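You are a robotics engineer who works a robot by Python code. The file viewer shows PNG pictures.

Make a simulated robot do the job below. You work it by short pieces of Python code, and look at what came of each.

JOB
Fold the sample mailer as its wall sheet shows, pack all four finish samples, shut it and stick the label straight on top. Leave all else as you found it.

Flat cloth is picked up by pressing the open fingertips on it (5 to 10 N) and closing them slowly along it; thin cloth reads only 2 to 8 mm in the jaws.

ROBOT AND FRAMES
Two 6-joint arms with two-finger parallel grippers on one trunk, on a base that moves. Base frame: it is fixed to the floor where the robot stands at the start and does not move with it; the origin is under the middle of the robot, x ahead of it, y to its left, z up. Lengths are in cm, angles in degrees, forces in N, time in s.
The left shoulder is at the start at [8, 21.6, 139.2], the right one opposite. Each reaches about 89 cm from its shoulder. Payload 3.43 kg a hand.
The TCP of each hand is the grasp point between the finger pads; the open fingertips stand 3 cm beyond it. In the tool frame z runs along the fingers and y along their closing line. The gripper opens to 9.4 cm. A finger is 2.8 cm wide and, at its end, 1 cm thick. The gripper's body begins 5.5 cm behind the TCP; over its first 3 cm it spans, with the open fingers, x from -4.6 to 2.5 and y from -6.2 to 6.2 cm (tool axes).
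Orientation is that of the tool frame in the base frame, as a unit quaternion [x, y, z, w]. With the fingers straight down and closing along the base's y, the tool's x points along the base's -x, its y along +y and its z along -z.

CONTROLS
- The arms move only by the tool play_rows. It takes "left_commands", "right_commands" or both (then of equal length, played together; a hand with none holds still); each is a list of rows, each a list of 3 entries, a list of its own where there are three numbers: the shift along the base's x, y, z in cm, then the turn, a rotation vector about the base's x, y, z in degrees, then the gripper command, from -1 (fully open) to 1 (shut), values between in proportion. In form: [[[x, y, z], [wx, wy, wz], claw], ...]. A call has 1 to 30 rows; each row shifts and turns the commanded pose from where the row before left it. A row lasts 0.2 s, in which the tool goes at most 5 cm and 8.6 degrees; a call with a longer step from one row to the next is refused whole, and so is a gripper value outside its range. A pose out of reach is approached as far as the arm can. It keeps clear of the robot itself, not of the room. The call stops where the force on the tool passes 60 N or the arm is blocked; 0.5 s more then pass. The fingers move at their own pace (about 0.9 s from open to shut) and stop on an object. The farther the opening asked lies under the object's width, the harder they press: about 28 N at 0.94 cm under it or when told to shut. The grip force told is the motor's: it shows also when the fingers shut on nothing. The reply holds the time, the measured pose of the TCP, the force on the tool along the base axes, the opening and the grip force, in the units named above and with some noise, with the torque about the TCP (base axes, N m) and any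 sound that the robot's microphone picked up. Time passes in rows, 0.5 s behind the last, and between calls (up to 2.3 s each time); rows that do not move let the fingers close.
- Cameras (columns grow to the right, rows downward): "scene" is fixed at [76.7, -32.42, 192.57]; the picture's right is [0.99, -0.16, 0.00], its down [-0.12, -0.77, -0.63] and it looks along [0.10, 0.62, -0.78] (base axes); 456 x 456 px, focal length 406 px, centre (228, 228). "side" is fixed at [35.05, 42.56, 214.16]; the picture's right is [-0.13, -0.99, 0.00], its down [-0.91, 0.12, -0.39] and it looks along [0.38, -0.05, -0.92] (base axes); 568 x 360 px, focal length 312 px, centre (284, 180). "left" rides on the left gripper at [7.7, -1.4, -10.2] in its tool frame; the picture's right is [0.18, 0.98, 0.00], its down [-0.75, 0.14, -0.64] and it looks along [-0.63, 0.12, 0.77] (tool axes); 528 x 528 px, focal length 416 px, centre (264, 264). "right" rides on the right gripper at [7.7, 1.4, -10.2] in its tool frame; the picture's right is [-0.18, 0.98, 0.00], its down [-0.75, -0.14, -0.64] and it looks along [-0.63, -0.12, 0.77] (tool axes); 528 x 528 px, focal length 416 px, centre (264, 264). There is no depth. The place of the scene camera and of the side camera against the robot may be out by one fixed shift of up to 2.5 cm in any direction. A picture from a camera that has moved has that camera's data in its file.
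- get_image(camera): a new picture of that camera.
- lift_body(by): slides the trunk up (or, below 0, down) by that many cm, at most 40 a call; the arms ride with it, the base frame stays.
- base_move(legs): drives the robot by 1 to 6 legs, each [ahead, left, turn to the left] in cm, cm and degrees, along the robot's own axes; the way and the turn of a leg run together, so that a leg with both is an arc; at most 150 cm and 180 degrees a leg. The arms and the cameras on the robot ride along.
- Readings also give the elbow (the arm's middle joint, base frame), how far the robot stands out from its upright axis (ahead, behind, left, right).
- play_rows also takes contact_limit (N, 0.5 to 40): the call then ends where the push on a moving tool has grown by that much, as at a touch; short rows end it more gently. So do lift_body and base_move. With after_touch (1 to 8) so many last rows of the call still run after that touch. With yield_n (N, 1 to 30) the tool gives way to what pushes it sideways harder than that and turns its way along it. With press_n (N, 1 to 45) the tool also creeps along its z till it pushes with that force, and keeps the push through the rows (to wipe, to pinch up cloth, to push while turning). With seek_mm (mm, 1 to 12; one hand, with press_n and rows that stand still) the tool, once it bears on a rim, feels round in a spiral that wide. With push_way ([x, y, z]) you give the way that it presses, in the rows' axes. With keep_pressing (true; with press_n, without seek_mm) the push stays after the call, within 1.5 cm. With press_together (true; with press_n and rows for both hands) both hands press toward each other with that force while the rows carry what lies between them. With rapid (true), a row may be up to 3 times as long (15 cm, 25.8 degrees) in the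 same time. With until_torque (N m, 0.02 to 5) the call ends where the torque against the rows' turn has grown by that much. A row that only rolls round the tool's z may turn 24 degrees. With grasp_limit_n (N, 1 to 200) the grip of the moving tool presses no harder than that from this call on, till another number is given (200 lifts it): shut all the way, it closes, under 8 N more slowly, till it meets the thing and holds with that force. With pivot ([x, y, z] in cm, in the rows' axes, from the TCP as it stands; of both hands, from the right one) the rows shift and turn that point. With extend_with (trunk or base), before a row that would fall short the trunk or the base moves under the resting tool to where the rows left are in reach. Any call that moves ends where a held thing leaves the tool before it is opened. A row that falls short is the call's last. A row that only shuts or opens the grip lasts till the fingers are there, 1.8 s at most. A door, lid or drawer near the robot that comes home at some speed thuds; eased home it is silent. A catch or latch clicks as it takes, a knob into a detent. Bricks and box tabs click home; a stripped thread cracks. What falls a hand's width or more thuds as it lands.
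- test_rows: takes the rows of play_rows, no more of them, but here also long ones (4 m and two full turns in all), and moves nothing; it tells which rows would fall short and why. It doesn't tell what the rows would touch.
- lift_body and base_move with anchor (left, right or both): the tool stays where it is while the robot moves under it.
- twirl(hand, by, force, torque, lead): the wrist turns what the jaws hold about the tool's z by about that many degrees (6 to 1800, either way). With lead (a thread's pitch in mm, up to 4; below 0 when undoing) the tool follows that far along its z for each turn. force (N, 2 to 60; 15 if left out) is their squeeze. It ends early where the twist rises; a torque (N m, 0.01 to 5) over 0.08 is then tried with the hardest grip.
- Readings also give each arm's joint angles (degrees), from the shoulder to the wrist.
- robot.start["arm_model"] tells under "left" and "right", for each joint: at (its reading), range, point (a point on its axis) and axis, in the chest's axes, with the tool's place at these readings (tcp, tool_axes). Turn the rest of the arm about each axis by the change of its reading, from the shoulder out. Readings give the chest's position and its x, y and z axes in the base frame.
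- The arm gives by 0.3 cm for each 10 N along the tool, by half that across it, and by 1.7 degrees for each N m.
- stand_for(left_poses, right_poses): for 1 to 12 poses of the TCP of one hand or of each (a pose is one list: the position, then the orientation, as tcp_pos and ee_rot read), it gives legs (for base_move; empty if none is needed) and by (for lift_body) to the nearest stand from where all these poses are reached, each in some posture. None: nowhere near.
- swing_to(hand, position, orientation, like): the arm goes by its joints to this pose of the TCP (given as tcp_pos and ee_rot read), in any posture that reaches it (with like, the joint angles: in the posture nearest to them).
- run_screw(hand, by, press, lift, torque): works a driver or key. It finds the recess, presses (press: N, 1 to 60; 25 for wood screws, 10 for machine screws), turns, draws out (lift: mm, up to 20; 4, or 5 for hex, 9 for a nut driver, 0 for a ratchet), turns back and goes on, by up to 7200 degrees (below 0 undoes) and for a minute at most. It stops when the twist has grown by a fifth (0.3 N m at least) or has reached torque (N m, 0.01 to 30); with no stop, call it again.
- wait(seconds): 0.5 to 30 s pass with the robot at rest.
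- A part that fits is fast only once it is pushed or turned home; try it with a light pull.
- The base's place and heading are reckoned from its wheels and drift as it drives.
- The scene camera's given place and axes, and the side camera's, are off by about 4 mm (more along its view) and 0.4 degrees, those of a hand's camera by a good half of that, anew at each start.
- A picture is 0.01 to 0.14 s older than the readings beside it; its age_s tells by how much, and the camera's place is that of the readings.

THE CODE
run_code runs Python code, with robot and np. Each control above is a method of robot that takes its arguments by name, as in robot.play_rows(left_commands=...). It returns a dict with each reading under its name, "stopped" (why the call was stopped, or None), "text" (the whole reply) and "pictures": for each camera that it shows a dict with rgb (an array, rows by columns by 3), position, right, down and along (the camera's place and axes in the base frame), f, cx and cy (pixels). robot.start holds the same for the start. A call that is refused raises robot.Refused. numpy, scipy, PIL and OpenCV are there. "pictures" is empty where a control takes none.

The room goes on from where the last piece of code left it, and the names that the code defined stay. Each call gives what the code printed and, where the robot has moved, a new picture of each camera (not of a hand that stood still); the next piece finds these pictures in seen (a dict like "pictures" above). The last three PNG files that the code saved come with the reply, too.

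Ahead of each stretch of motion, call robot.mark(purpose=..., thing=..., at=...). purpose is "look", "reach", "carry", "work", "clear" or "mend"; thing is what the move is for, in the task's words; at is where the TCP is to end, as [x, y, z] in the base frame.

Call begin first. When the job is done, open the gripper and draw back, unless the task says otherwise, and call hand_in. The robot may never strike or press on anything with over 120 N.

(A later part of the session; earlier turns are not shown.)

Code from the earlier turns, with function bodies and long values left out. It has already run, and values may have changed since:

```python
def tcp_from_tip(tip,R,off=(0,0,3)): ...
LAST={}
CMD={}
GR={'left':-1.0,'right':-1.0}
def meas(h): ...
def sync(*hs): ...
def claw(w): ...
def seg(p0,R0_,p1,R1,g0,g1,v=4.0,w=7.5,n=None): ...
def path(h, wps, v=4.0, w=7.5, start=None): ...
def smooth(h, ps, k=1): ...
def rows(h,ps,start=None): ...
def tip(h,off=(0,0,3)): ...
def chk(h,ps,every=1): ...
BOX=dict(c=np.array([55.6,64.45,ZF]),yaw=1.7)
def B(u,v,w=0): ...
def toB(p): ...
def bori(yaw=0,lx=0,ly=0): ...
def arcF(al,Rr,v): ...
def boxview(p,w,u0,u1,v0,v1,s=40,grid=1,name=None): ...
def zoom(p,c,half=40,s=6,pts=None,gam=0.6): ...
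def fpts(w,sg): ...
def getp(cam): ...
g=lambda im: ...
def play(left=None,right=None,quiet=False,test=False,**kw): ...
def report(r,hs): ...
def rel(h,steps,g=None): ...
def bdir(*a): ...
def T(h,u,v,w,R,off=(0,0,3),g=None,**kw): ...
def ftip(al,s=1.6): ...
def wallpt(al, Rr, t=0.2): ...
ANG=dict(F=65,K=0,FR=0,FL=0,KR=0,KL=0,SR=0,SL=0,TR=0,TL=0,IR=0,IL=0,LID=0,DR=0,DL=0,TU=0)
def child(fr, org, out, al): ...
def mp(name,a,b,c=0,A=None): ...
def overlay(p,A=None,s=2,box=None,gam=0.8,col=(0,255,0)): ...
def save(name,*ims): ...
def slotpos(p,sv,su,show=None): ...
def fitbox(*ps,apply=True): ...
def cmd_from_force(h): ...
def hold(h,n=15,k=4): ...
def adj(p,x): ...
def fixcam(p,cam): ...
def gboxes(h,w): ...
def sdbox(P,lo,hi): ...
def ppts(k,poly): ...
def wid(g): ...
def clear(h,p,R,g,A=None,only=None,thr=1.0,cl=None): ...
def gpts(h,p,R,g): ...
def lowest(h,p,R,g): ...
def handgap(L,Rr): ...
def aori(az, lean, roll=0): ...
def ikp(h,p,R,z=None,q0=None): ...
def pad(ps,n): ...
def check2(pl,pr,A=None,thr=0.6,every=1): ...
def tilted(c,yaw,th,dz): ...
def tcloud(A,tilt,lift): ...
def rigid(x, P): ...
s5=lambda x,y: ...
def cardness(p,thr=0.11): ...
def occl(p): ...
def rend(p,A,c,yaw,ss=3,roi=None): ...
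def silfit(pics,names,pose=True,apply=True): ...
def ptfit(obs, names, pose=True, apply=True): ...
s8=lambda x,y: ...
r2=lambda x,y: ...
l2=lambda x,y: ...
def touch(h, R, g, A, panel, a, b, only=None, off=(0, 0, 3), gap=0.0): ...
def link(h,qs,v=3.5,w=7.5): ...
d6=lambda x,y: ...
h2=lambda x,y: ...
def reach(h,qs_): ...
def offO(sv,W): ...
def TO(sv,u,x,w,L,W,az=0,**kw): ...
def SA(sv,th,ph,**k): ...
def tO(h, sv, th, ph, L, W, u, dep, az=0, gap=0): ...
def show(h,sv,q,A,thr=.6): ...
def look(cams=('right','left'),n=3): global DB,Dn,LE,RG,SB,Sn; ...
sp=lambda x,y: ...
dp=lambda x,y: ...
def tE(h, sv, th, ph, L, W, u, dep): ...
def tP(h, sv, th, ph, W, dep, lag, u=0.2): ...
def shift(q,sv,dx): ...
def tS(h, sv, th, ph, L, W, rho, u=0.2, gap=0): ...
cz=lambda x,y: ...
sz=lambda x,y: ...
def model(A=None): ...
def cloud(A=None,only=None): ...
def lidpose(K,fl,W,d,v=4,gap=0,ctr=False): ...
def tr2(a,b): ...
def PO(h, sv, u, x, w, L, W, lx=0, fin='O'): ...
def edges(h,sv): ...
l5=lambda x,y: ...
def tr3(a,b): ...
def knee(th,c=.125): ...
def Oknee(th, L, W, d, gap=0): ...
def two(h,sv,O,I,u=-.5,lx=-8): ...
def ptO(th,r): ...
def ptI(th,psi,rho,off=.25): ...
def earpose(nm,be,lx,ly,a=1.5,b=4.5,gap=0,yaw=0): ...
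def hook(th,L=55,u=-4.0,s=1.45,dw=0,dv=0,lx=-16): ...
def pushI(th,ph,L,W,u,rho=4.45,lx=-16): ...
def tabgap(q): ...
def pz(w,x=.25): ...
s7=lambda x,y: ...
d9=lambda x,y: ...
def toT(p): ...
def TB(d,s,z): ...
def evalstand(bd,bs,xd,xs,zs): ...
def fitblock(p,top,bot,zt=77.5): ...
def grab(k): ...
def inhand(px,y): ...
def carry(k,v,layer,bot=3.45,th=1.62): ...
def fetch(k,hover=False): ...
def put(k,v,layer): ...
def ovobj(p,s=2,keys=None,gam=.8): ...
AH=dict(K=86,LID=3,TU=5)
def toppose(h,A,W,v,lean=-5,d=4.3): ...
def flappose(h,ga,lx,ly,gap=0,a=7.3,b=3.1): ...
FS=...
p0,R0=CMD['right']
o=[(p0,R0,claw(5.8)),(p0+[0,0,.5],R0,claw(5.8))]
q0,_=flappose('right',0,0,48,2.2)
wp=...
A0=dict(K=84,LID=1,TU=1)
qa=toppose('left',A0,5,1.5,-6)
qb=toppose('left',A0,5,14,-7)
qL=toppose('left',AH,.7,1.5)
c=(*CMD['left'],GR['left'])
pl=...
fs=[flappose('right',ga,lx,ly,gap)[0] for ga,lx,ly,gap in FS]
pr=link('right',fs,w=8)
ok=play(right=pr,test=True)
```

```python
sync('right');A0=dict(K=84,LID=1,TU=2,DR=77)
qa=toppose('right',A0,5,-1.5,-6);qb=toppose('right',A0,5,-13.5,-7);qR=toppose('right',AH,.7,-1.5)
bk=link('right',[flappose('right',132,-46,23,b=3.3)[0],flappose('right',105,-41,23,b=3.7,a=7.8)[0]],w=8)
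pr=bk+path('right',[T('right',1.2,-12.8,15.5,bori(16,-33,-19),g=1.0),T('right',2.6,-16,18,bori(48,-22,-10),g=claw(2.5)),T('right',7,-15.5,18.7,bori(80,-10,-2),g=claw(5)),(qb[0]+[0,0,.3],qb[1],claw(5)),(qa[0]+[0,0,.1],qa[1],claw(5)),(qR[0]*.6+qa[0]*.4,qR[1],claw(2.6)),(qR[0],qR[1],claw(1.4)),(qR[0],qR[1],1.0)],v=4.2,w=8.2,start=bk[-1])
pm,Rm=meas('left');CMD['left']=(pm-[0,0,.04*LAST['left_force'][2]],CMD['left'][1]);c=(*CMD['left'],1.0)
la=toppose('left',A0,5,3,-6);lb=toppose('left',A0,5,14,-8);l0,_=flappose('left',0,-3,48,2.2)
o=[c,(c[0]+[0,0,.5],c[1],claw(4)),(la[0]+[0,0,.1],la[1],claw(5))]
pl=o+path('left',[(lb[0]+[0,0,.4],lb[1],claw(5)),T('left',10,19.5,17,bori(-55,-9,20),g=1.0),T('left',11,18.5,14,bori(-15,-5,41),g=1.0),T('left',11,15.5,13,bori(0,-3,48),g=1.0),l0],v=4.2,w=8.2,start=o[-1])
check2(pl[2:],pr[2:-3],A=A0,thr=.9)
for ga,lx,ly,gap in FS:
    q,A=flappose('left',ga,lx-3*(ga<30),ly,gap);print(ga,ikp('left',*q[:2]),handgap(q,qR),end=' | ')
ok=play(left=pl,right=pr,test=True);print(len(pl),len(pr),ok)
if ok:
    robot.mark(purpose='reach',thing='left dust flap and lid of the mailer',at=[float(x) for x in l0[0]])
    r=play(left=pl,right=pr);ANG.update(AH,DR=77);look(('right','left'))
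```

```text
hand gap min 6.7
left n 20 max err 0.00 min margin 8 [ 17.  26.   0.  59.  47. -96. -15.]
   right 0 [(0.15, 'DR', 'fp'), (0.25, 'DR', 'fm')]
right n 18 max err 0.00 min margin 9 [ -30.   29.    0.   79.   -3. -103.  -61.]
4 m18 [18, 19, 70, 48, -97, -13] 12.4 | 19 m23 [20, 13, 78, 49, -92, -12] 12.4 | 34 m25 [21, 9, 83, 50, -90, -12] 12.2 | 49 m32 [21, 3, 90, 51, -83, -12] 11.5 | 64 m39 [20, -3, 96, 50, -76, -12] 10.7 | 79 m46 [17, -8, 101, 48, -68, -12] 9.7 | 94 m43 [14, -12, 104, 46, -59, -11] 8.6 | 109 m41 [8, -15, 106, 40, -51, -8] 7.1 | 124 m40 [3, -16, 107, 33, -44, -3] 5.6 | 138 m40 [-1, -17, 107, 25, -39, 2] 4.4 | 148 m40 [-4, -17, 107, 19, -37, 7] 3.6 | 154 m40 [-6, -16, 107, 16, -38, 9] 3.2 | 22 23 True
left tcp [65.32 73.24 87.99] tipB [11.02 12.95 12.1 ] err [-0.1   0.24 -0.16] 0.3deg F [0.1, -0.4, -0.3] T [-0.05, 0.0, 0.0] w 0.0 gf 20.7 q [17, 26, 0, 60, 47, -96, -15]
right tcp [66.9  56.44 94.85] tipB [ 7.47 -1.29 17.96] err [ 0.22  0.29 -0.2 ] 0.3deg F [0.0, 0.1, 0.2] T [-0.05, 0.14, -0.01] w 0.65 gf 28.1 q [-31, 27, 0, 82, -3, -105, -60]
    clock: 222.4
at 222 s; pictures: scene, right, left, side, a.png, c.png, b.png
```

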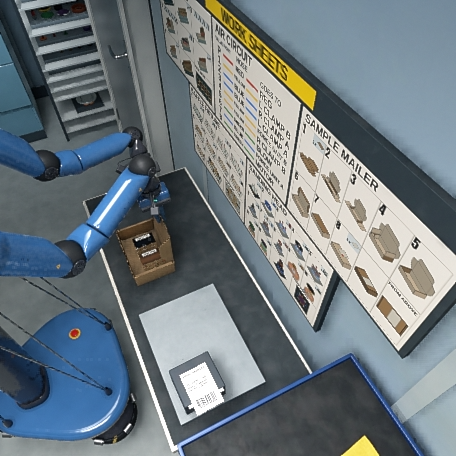

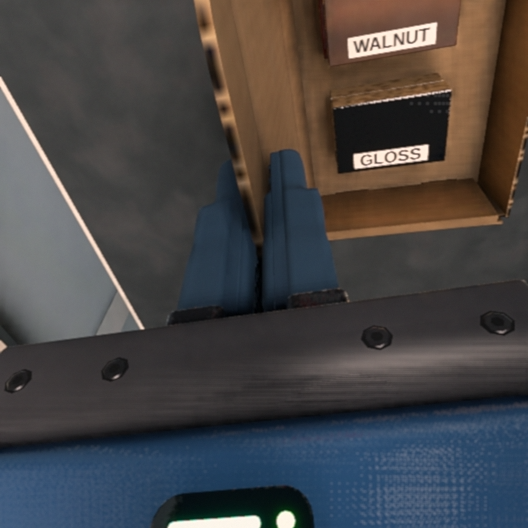

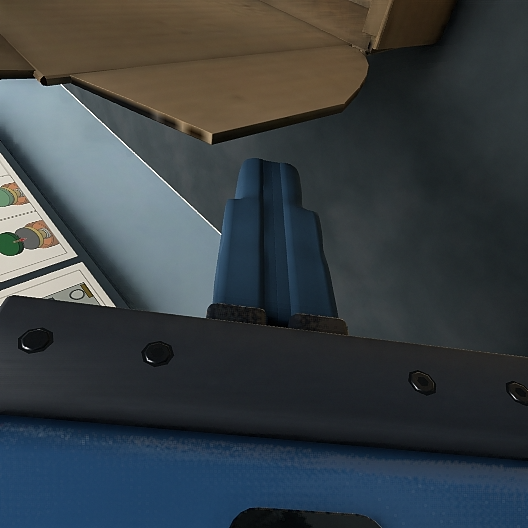

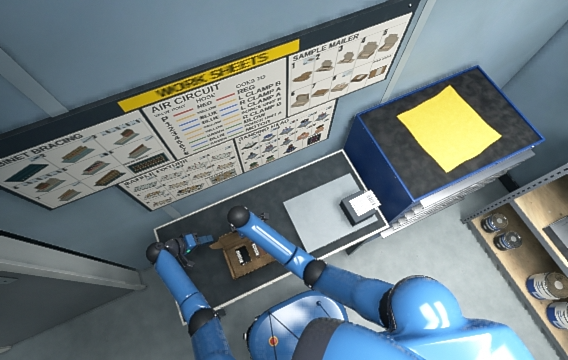

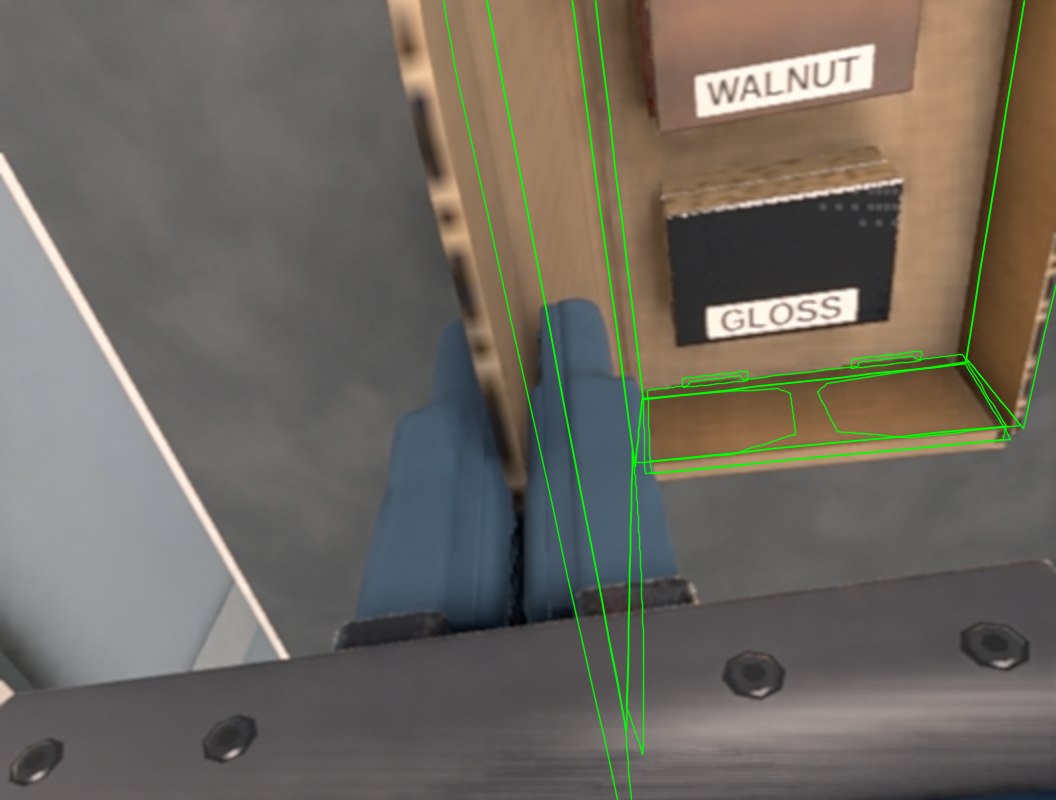

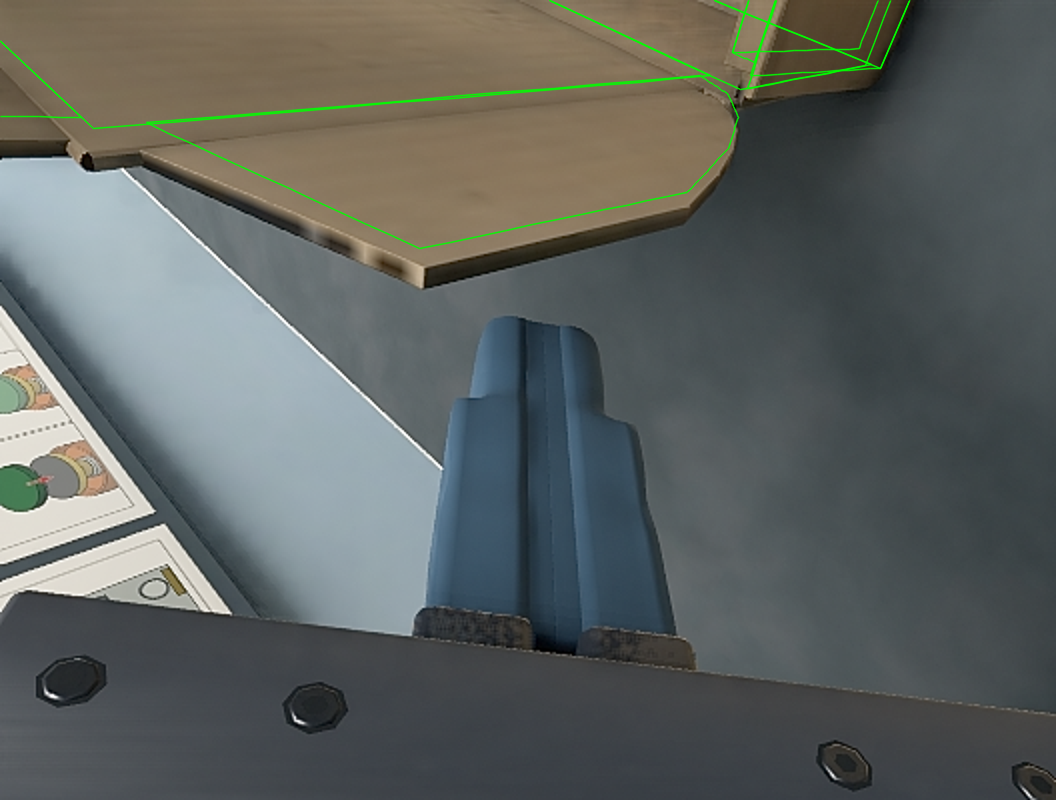

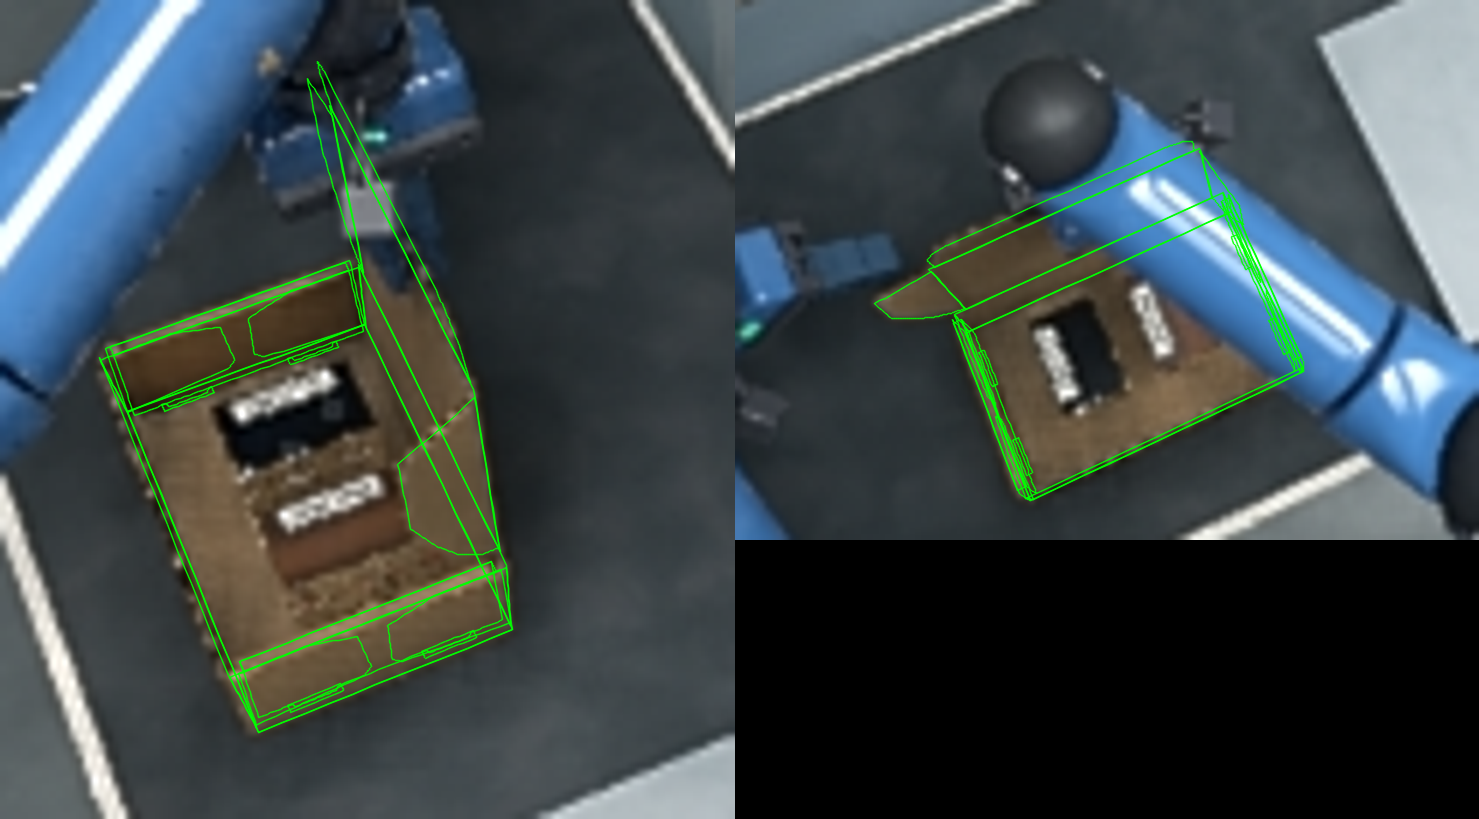

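```python
robot.mark(purpose='work',thing='lid of the mailer (hold down)',at=[float(x) for x in CMD['right'][0]])
r=hold('right',14,3)
BOX['c']=B(.1,.1,0);AH=dict(K=86,LID=2.5,TU=5);ANG.update(AH);sync('left')
fs=[flappose('left',ga,lx-3*(ga<30),ly,gap)[0] for ga,lx,ly,gap in FS]
pl=link('left',fs,w=8)
ok=play(left=pl,test=True);print(len(pl),ok)
if ok:
    robot.mark(purpose='work',thing='left dust flap of the mailer',at=[float(x) for x in pl[-1][0]])
    r=play(left=pl);print(LAST['right_force'],LAST['right_wrist_torque']);ANG.update(DL=154);look(('right','left'))
```

```text
right tcp [66.97 56.31 94.81] tipB [ 7.52 -1.44 17.92] err [0.29 0.16 0.22] 0.3deg F [0.5, -2.3, 14.4] T [-0.13, 0.08, -0.01] w 0.65 gf 28.2 q [-31, 27, 0, 81, -3, -104, -60]
    clock: 223.2
12 True
left tcp [59.52 64.1  88.01] tipB [ 4.76  7.44 12.36] err [-0.11  0.13  0.  ] 0.5deg F [-1.1, 2.0, 1.1] T [0.05, -0.01, 0.07] w 0.0 gf 20.6 q [-5, -16, 0, 107, 16, -38, 9]
    clock: 225.9
[1.1, -1.0, 13.1] [-0.15, -0.01, -0.05]
at 226 s; pictures: scene, left, side, a.png, c.png, b.png
```

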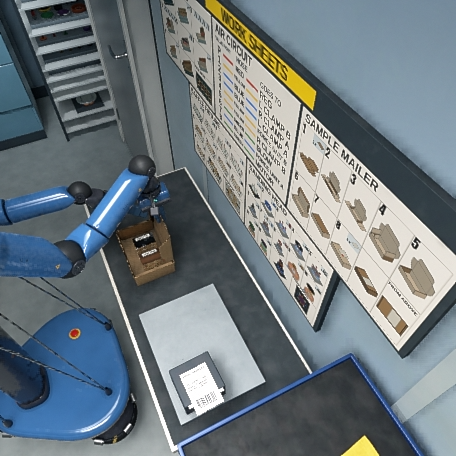

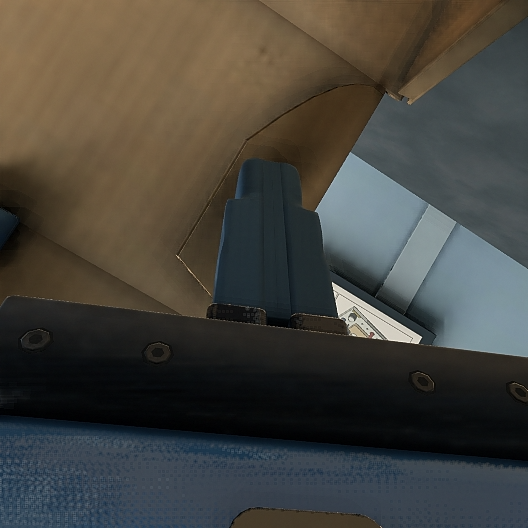

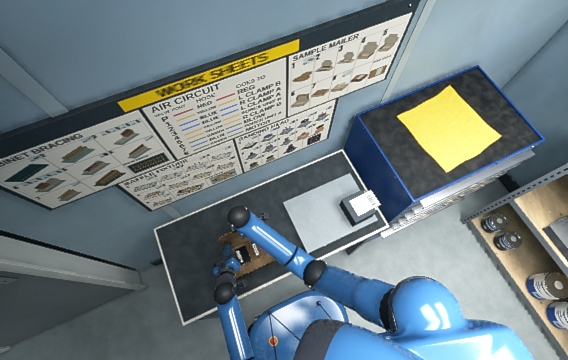

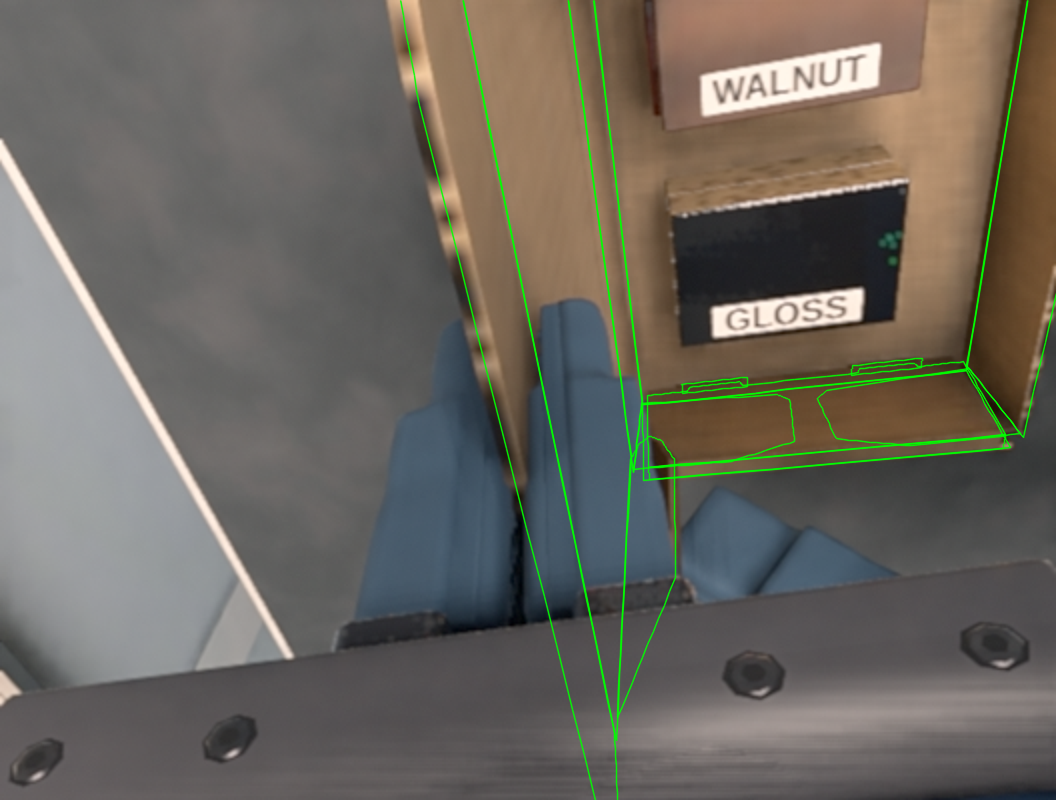

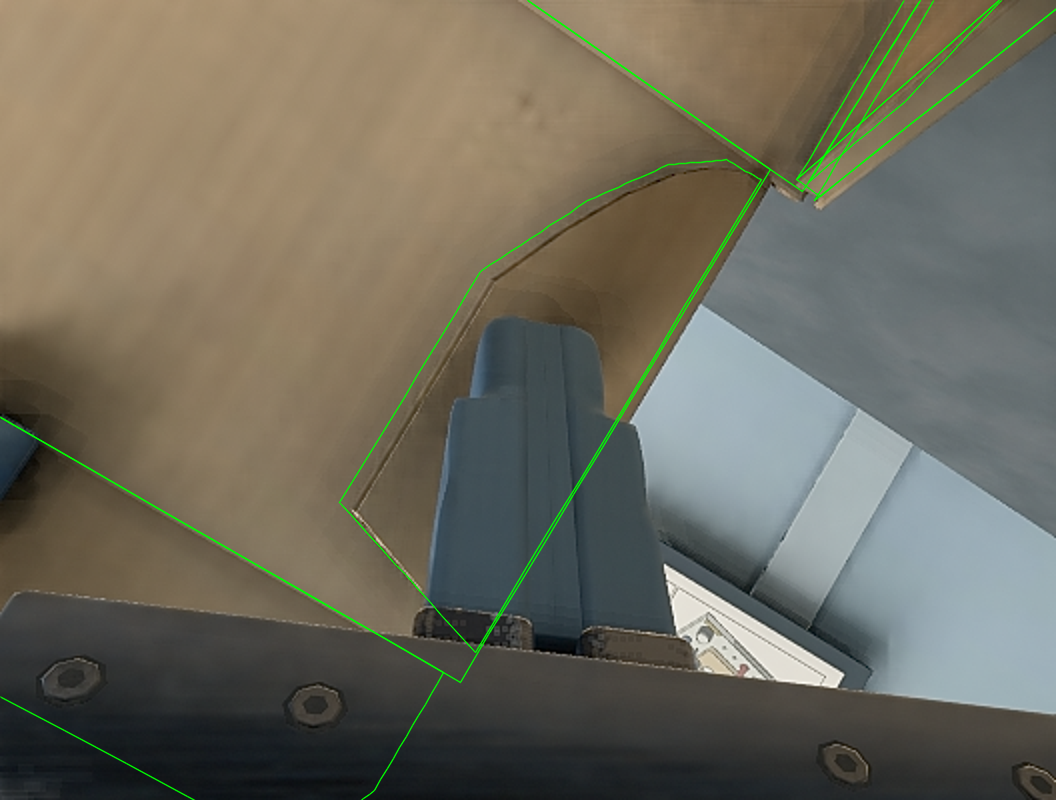

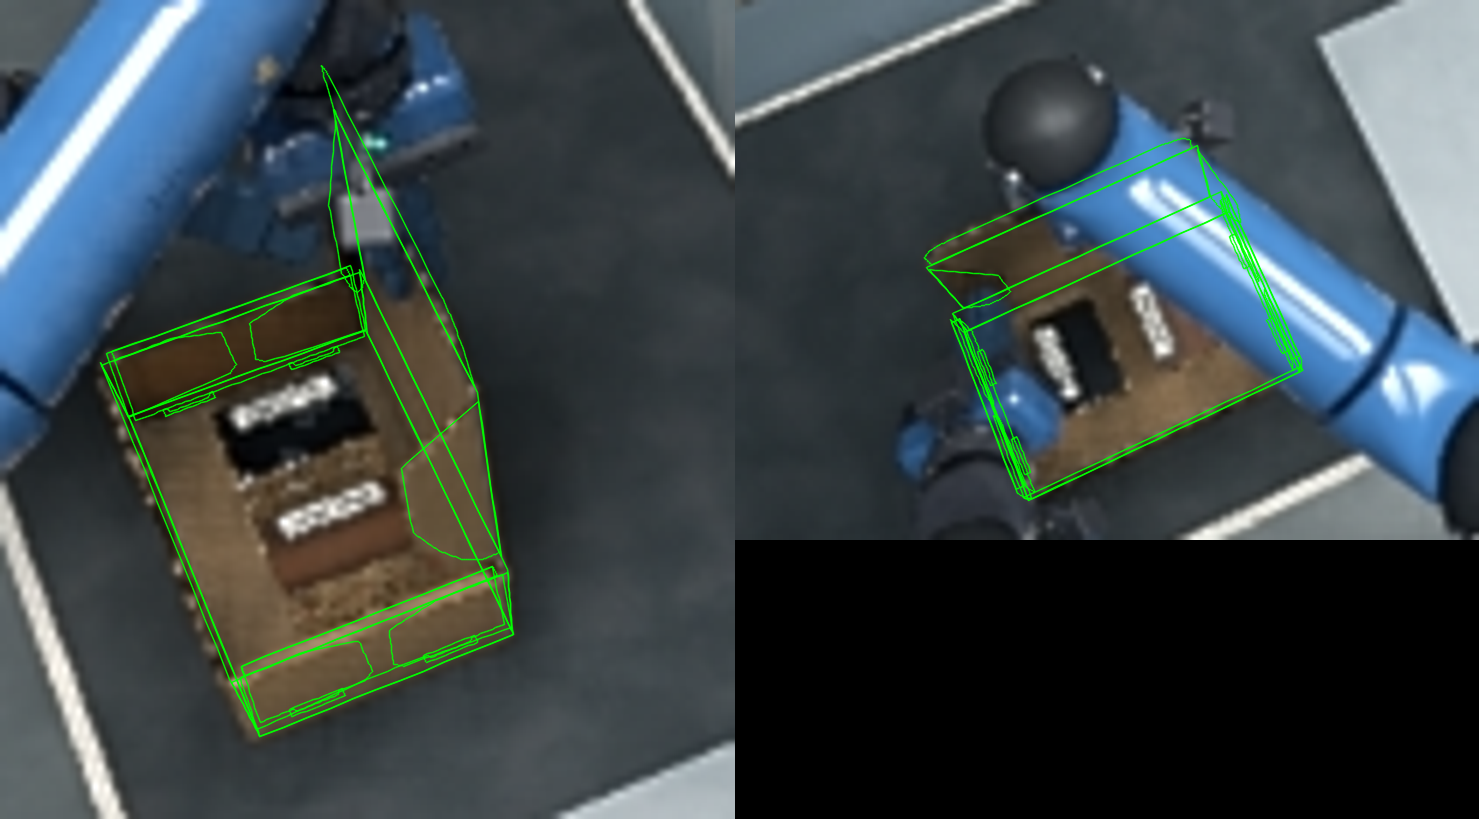

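```python
sync('left');A0={**AH,'DR':77,'DL':77}
bk=link('left',[flappose('left',132,-46,25,b=3.3)[0],flappose('left',105,-40,28,b=3.7,a=7.2)[0]],w=8)
hq=PO('left',1,-2.5,.15,6.3,45,2.6,-2,'I');print(ikp('left',*hq[:2]),clear('left',*hq,A=A0,thr=1.5))
pl=bk+path('left',[T('left',.5,11.8,11,bori(0,-30,33),g=1.0),T('left',-2,12.2,7.6,bori(0,-10,42),g=claw(2.6)),hq],start=bk[-1],w=8,v=3.5)
check2(pl[2:],None,A=A0,thr=.9)
ok=play(left=pl,test=True);print(len(pl),ok)
if ok:
    robot.mark(purpose='reach',thing='left wall of the mailer',at=[float(x) for x in hq[0]])
    r=play(left=pl);edges('left',1);ANG.update(DL=77);look(('left','right'))
```

```text
m18 [20, 4, 79, 43, -97, -19] [(0.92, 'TL', 'fm'), (1.04, 'SL', 'fm'), (1.08, 'IL', 'fm'), (1.38, 'FL', 'fm')]
hand gap min 7.5
   left 0 [(-0.07, 'DL', 'fm'), (0.39, 'DL', 'fp')]
left n 7 max err 0.00 min margin 18 [ 20.   4.   0.  79.  43. -97. -19.]
9 True
left tcp [53.23 67.74 81.35] tipB [-2.35 11.41  5.34] err [ 0.18 -0.04 -0.05] 0.5deg F [0.7, -0.5, -1.1] T [-0.04, 0.03, 0.02] w 2.6 gf 0.0 q [20, 5, 0, 78, 43, -97, -19]
    clock: 228.9
O u -2.34 x -1.58 w 4.42 | I u -2.35 x 0.25 w 6.27
at 229 s; pictures: scene, left, side, a.png, c.png, b.png
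```

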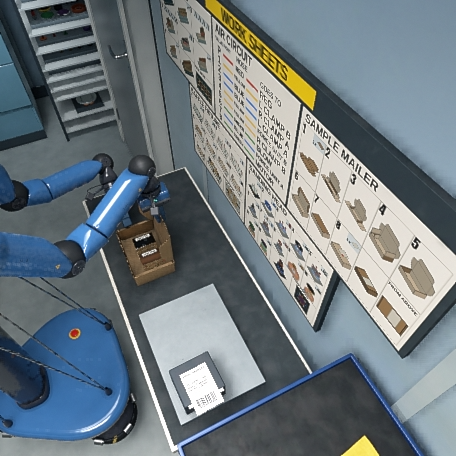

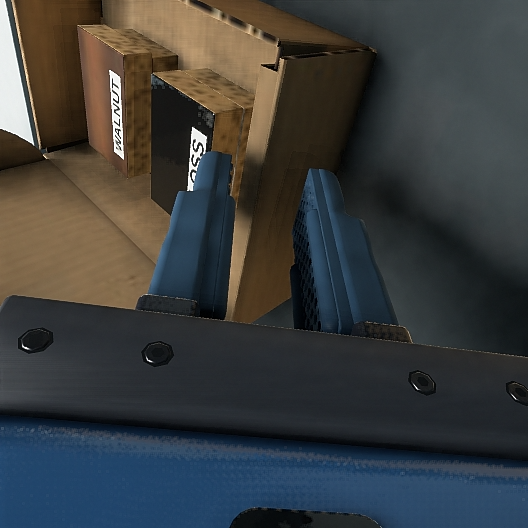

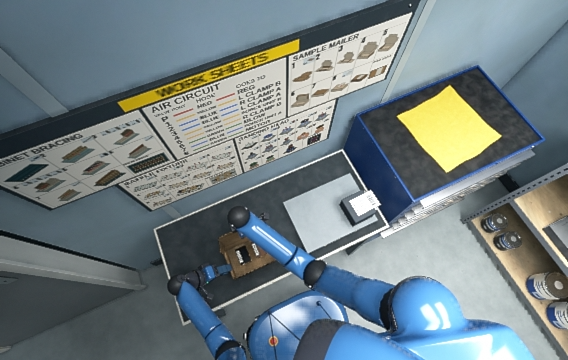

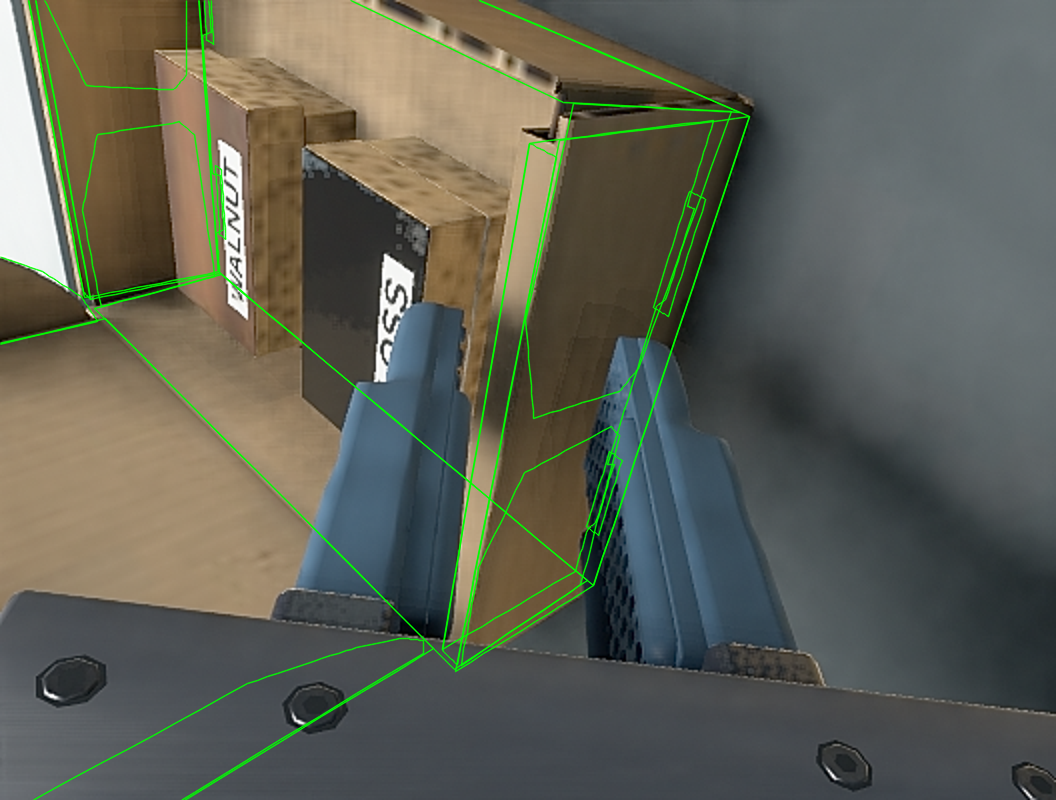

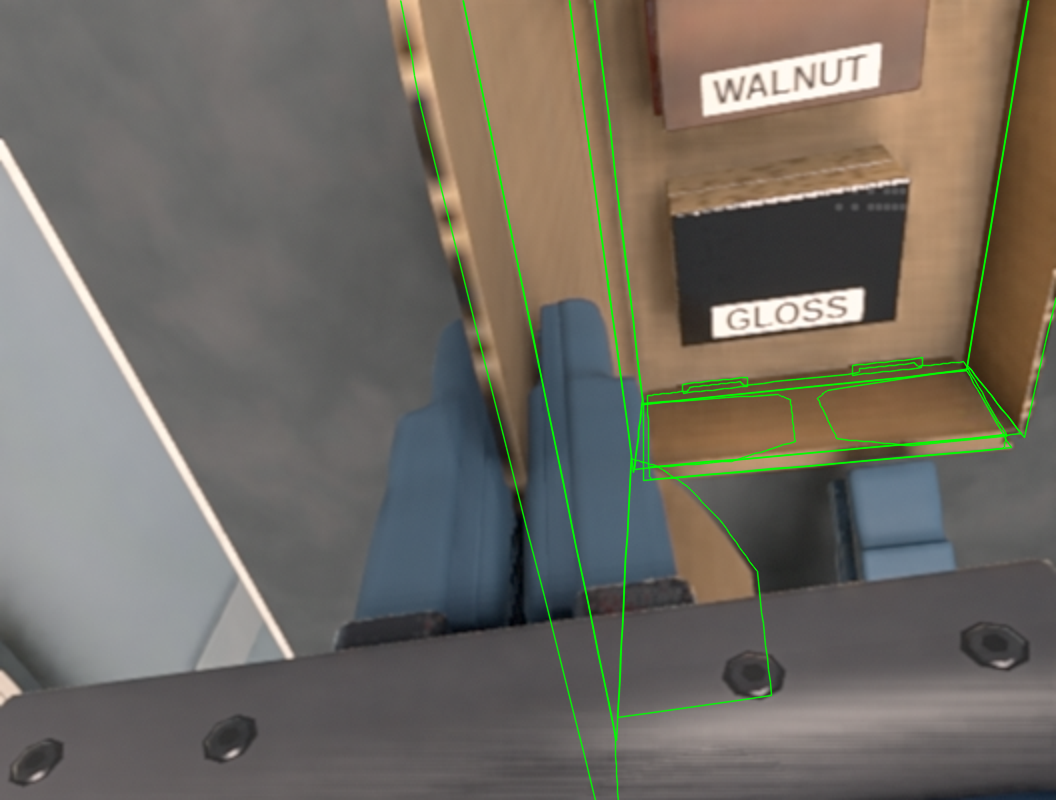

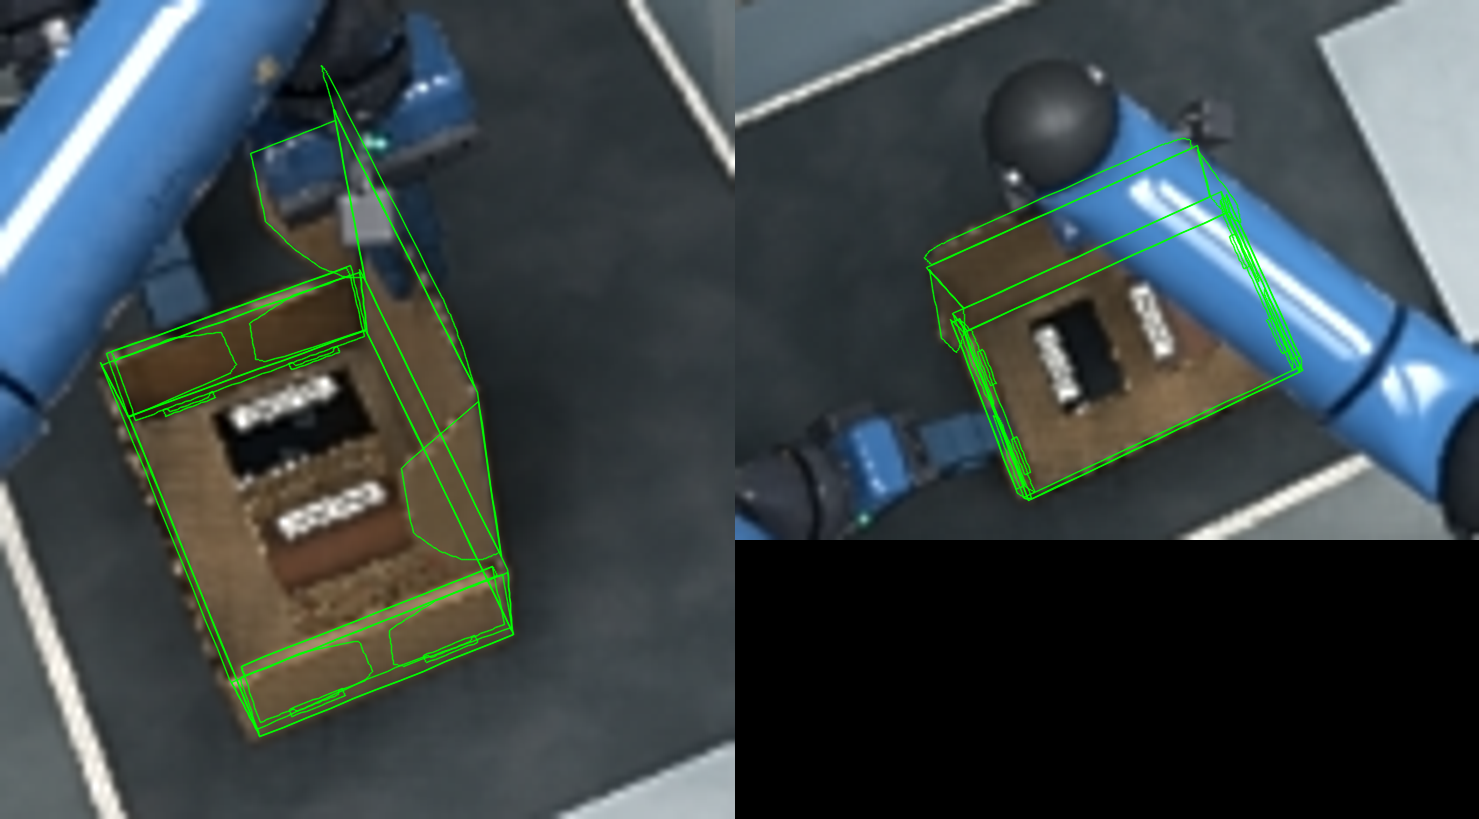

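```python
look()
```

```text
at 229 s; pictures: a.png, c.png, b.png
```

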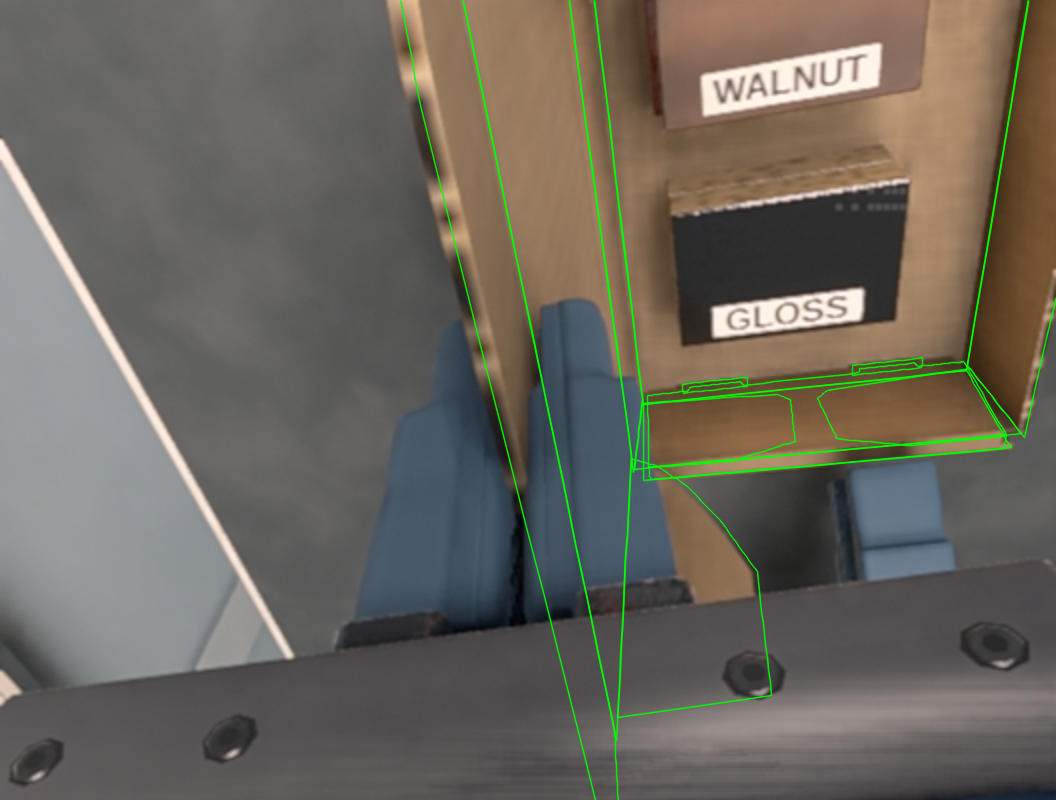

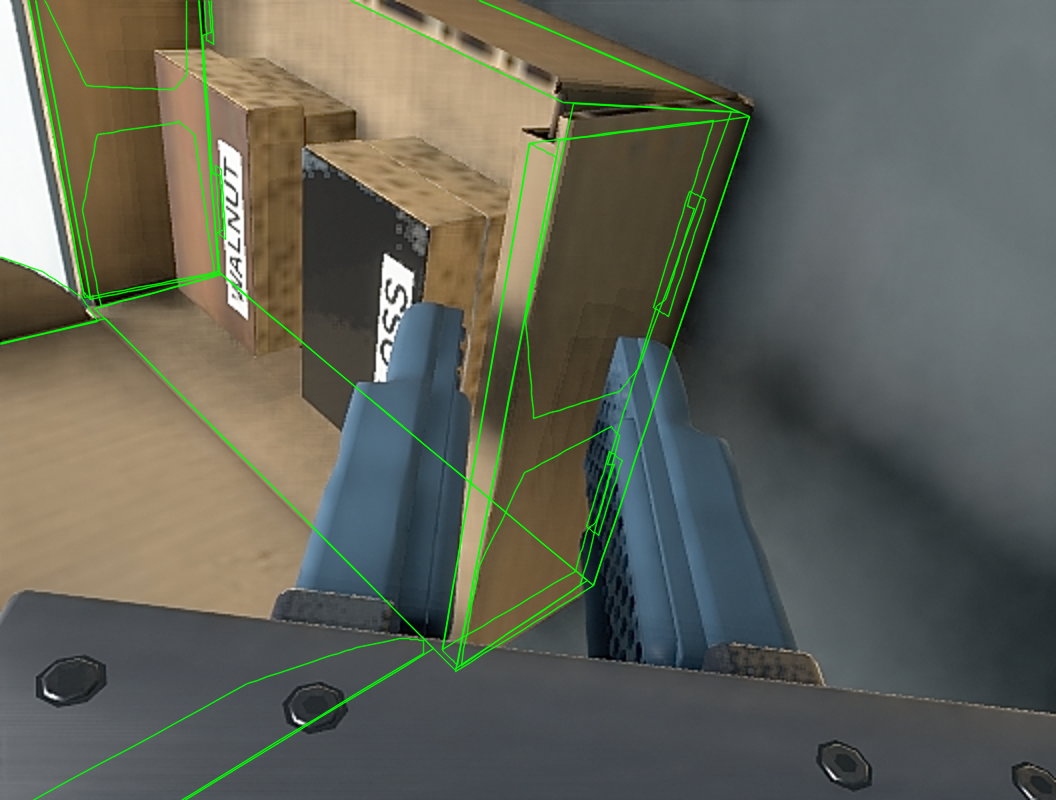

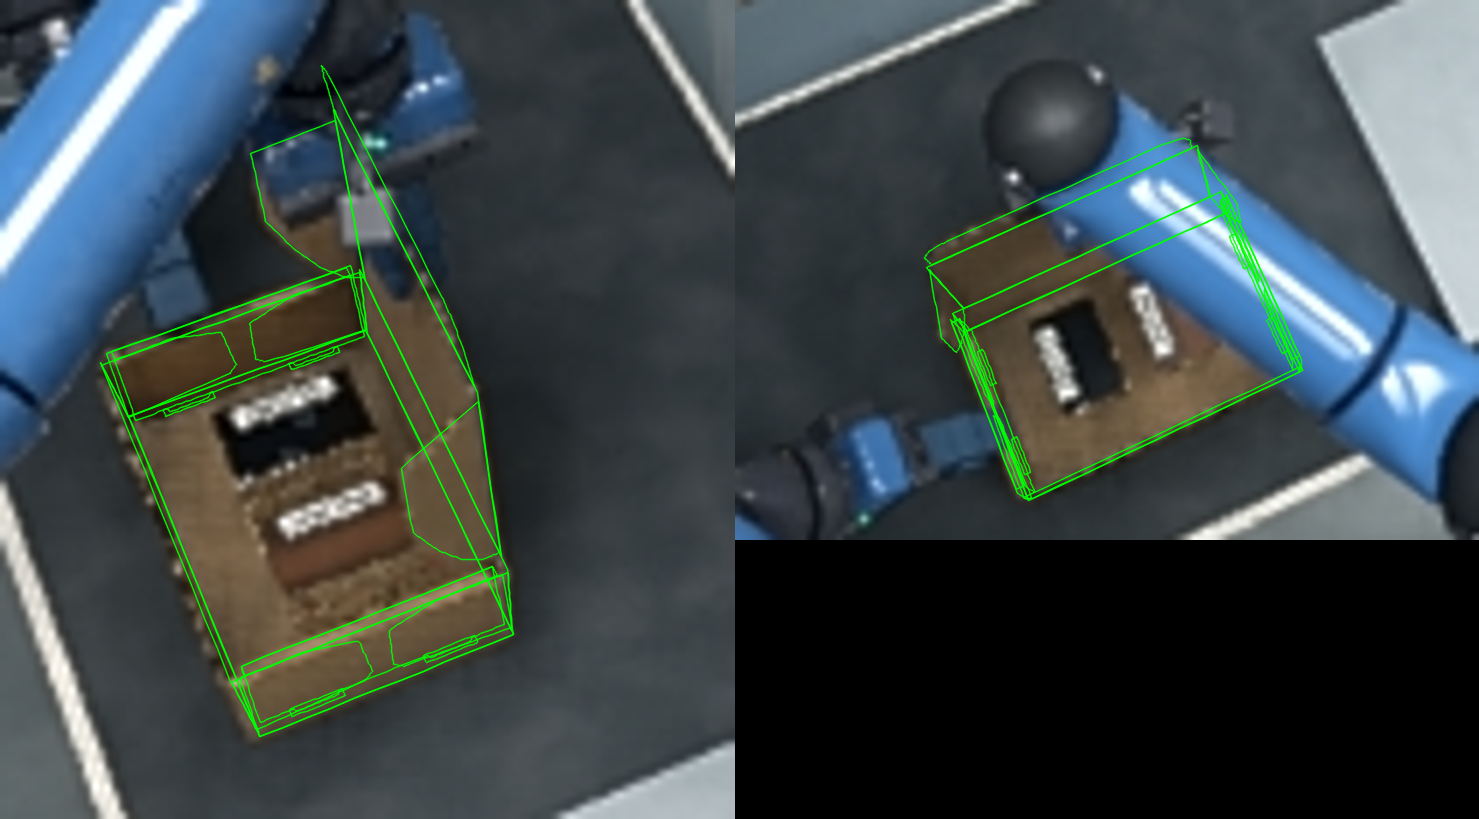

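```python
sync('left')
q=PO('left',1,-2.5,.18,5.33,45,2.6,-2,'I')
robot.mark(purpose='work',thing='mailer: hold its left wall down',at=[float(x) for x in q[0]])
r=play(left=path('left',[(q[0],q[1],q[2])],v=.5),contact_limit=8)
edges('left',1)
```

```text
left tcp [52.98 67.86 80.55] tipB [-2.53 11.62  4.53] err [-0.07  0.11  0.12] 0.2deg F [0.0, -0.5, 0.8] T [-0.07, -0.05, 0.03] w 2.62 gf 1.0 q [20, 5, 0, 77, 43, -96, -20]
    clock: 229.8
O u -2.53 x -1.79 w 3.61 | I u -2.53 x 0.06 w 5.46
at 230 s; pictures: scene, left, side
```

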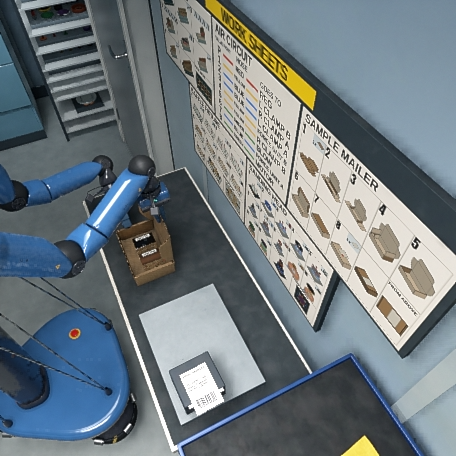

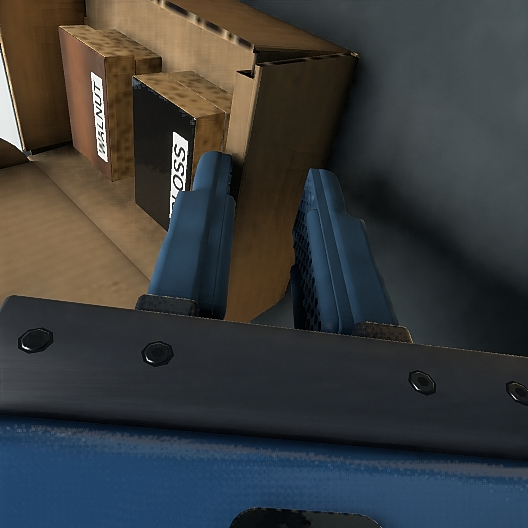

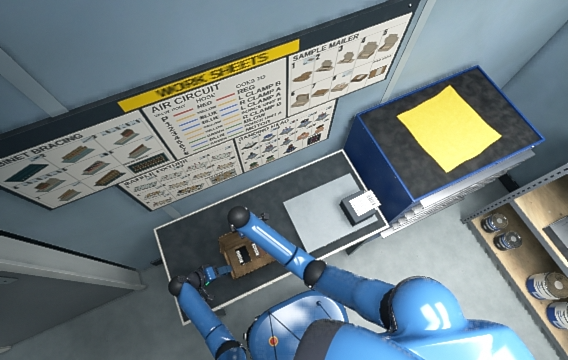

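```python
r=play(left=rel('left',[(0,-.2,0),(0,0,-.2)]))
edges('left',1)
r=hold('left',22)
edges('left',1)
print(LAST['right_force'],LAST['right_wrist_torque'],toB(tip('right')))
look()
```

```text
left tcp [53.16 67.71 80.35] tipB [-2.41 11.41  4.34] err [0.04 0.15 0.12] 0.2deg F [-0.6, 0.8, 5.8] T [-0.19, 0.02, 0.0] w 2.67 gf 1.3 q [20, 5, 0, 76, 43, -96, -20]
    clock: 230.4
O u -2.41 x -1.61 w 3.39 | I u -2.41 x 0.28 w 5.28
left tcp [53.01 67.87 80.33] tipB [-2.51 11.58  4.35] err [-0.11  0.31  0.33] 1.1deg F [-2.1, 2.4, 21.8] T [-0.72, 0.12, -0.13] w 2.84 gf 6.6 q [20, 5, 0, 75, 44, -96, -21]
    clock: 231.3
O u -2.51 x -1.82 w 3.33 | I u -2.51 x 0.15 w 5.37
[0.7, -2.0, 13.7] [-0.07, 0.04, -0.01] [ 7.22922218 -1.44800914 17.92370376]
at 231 s; pictures: scene, side, a.png, c.png, b.png
```

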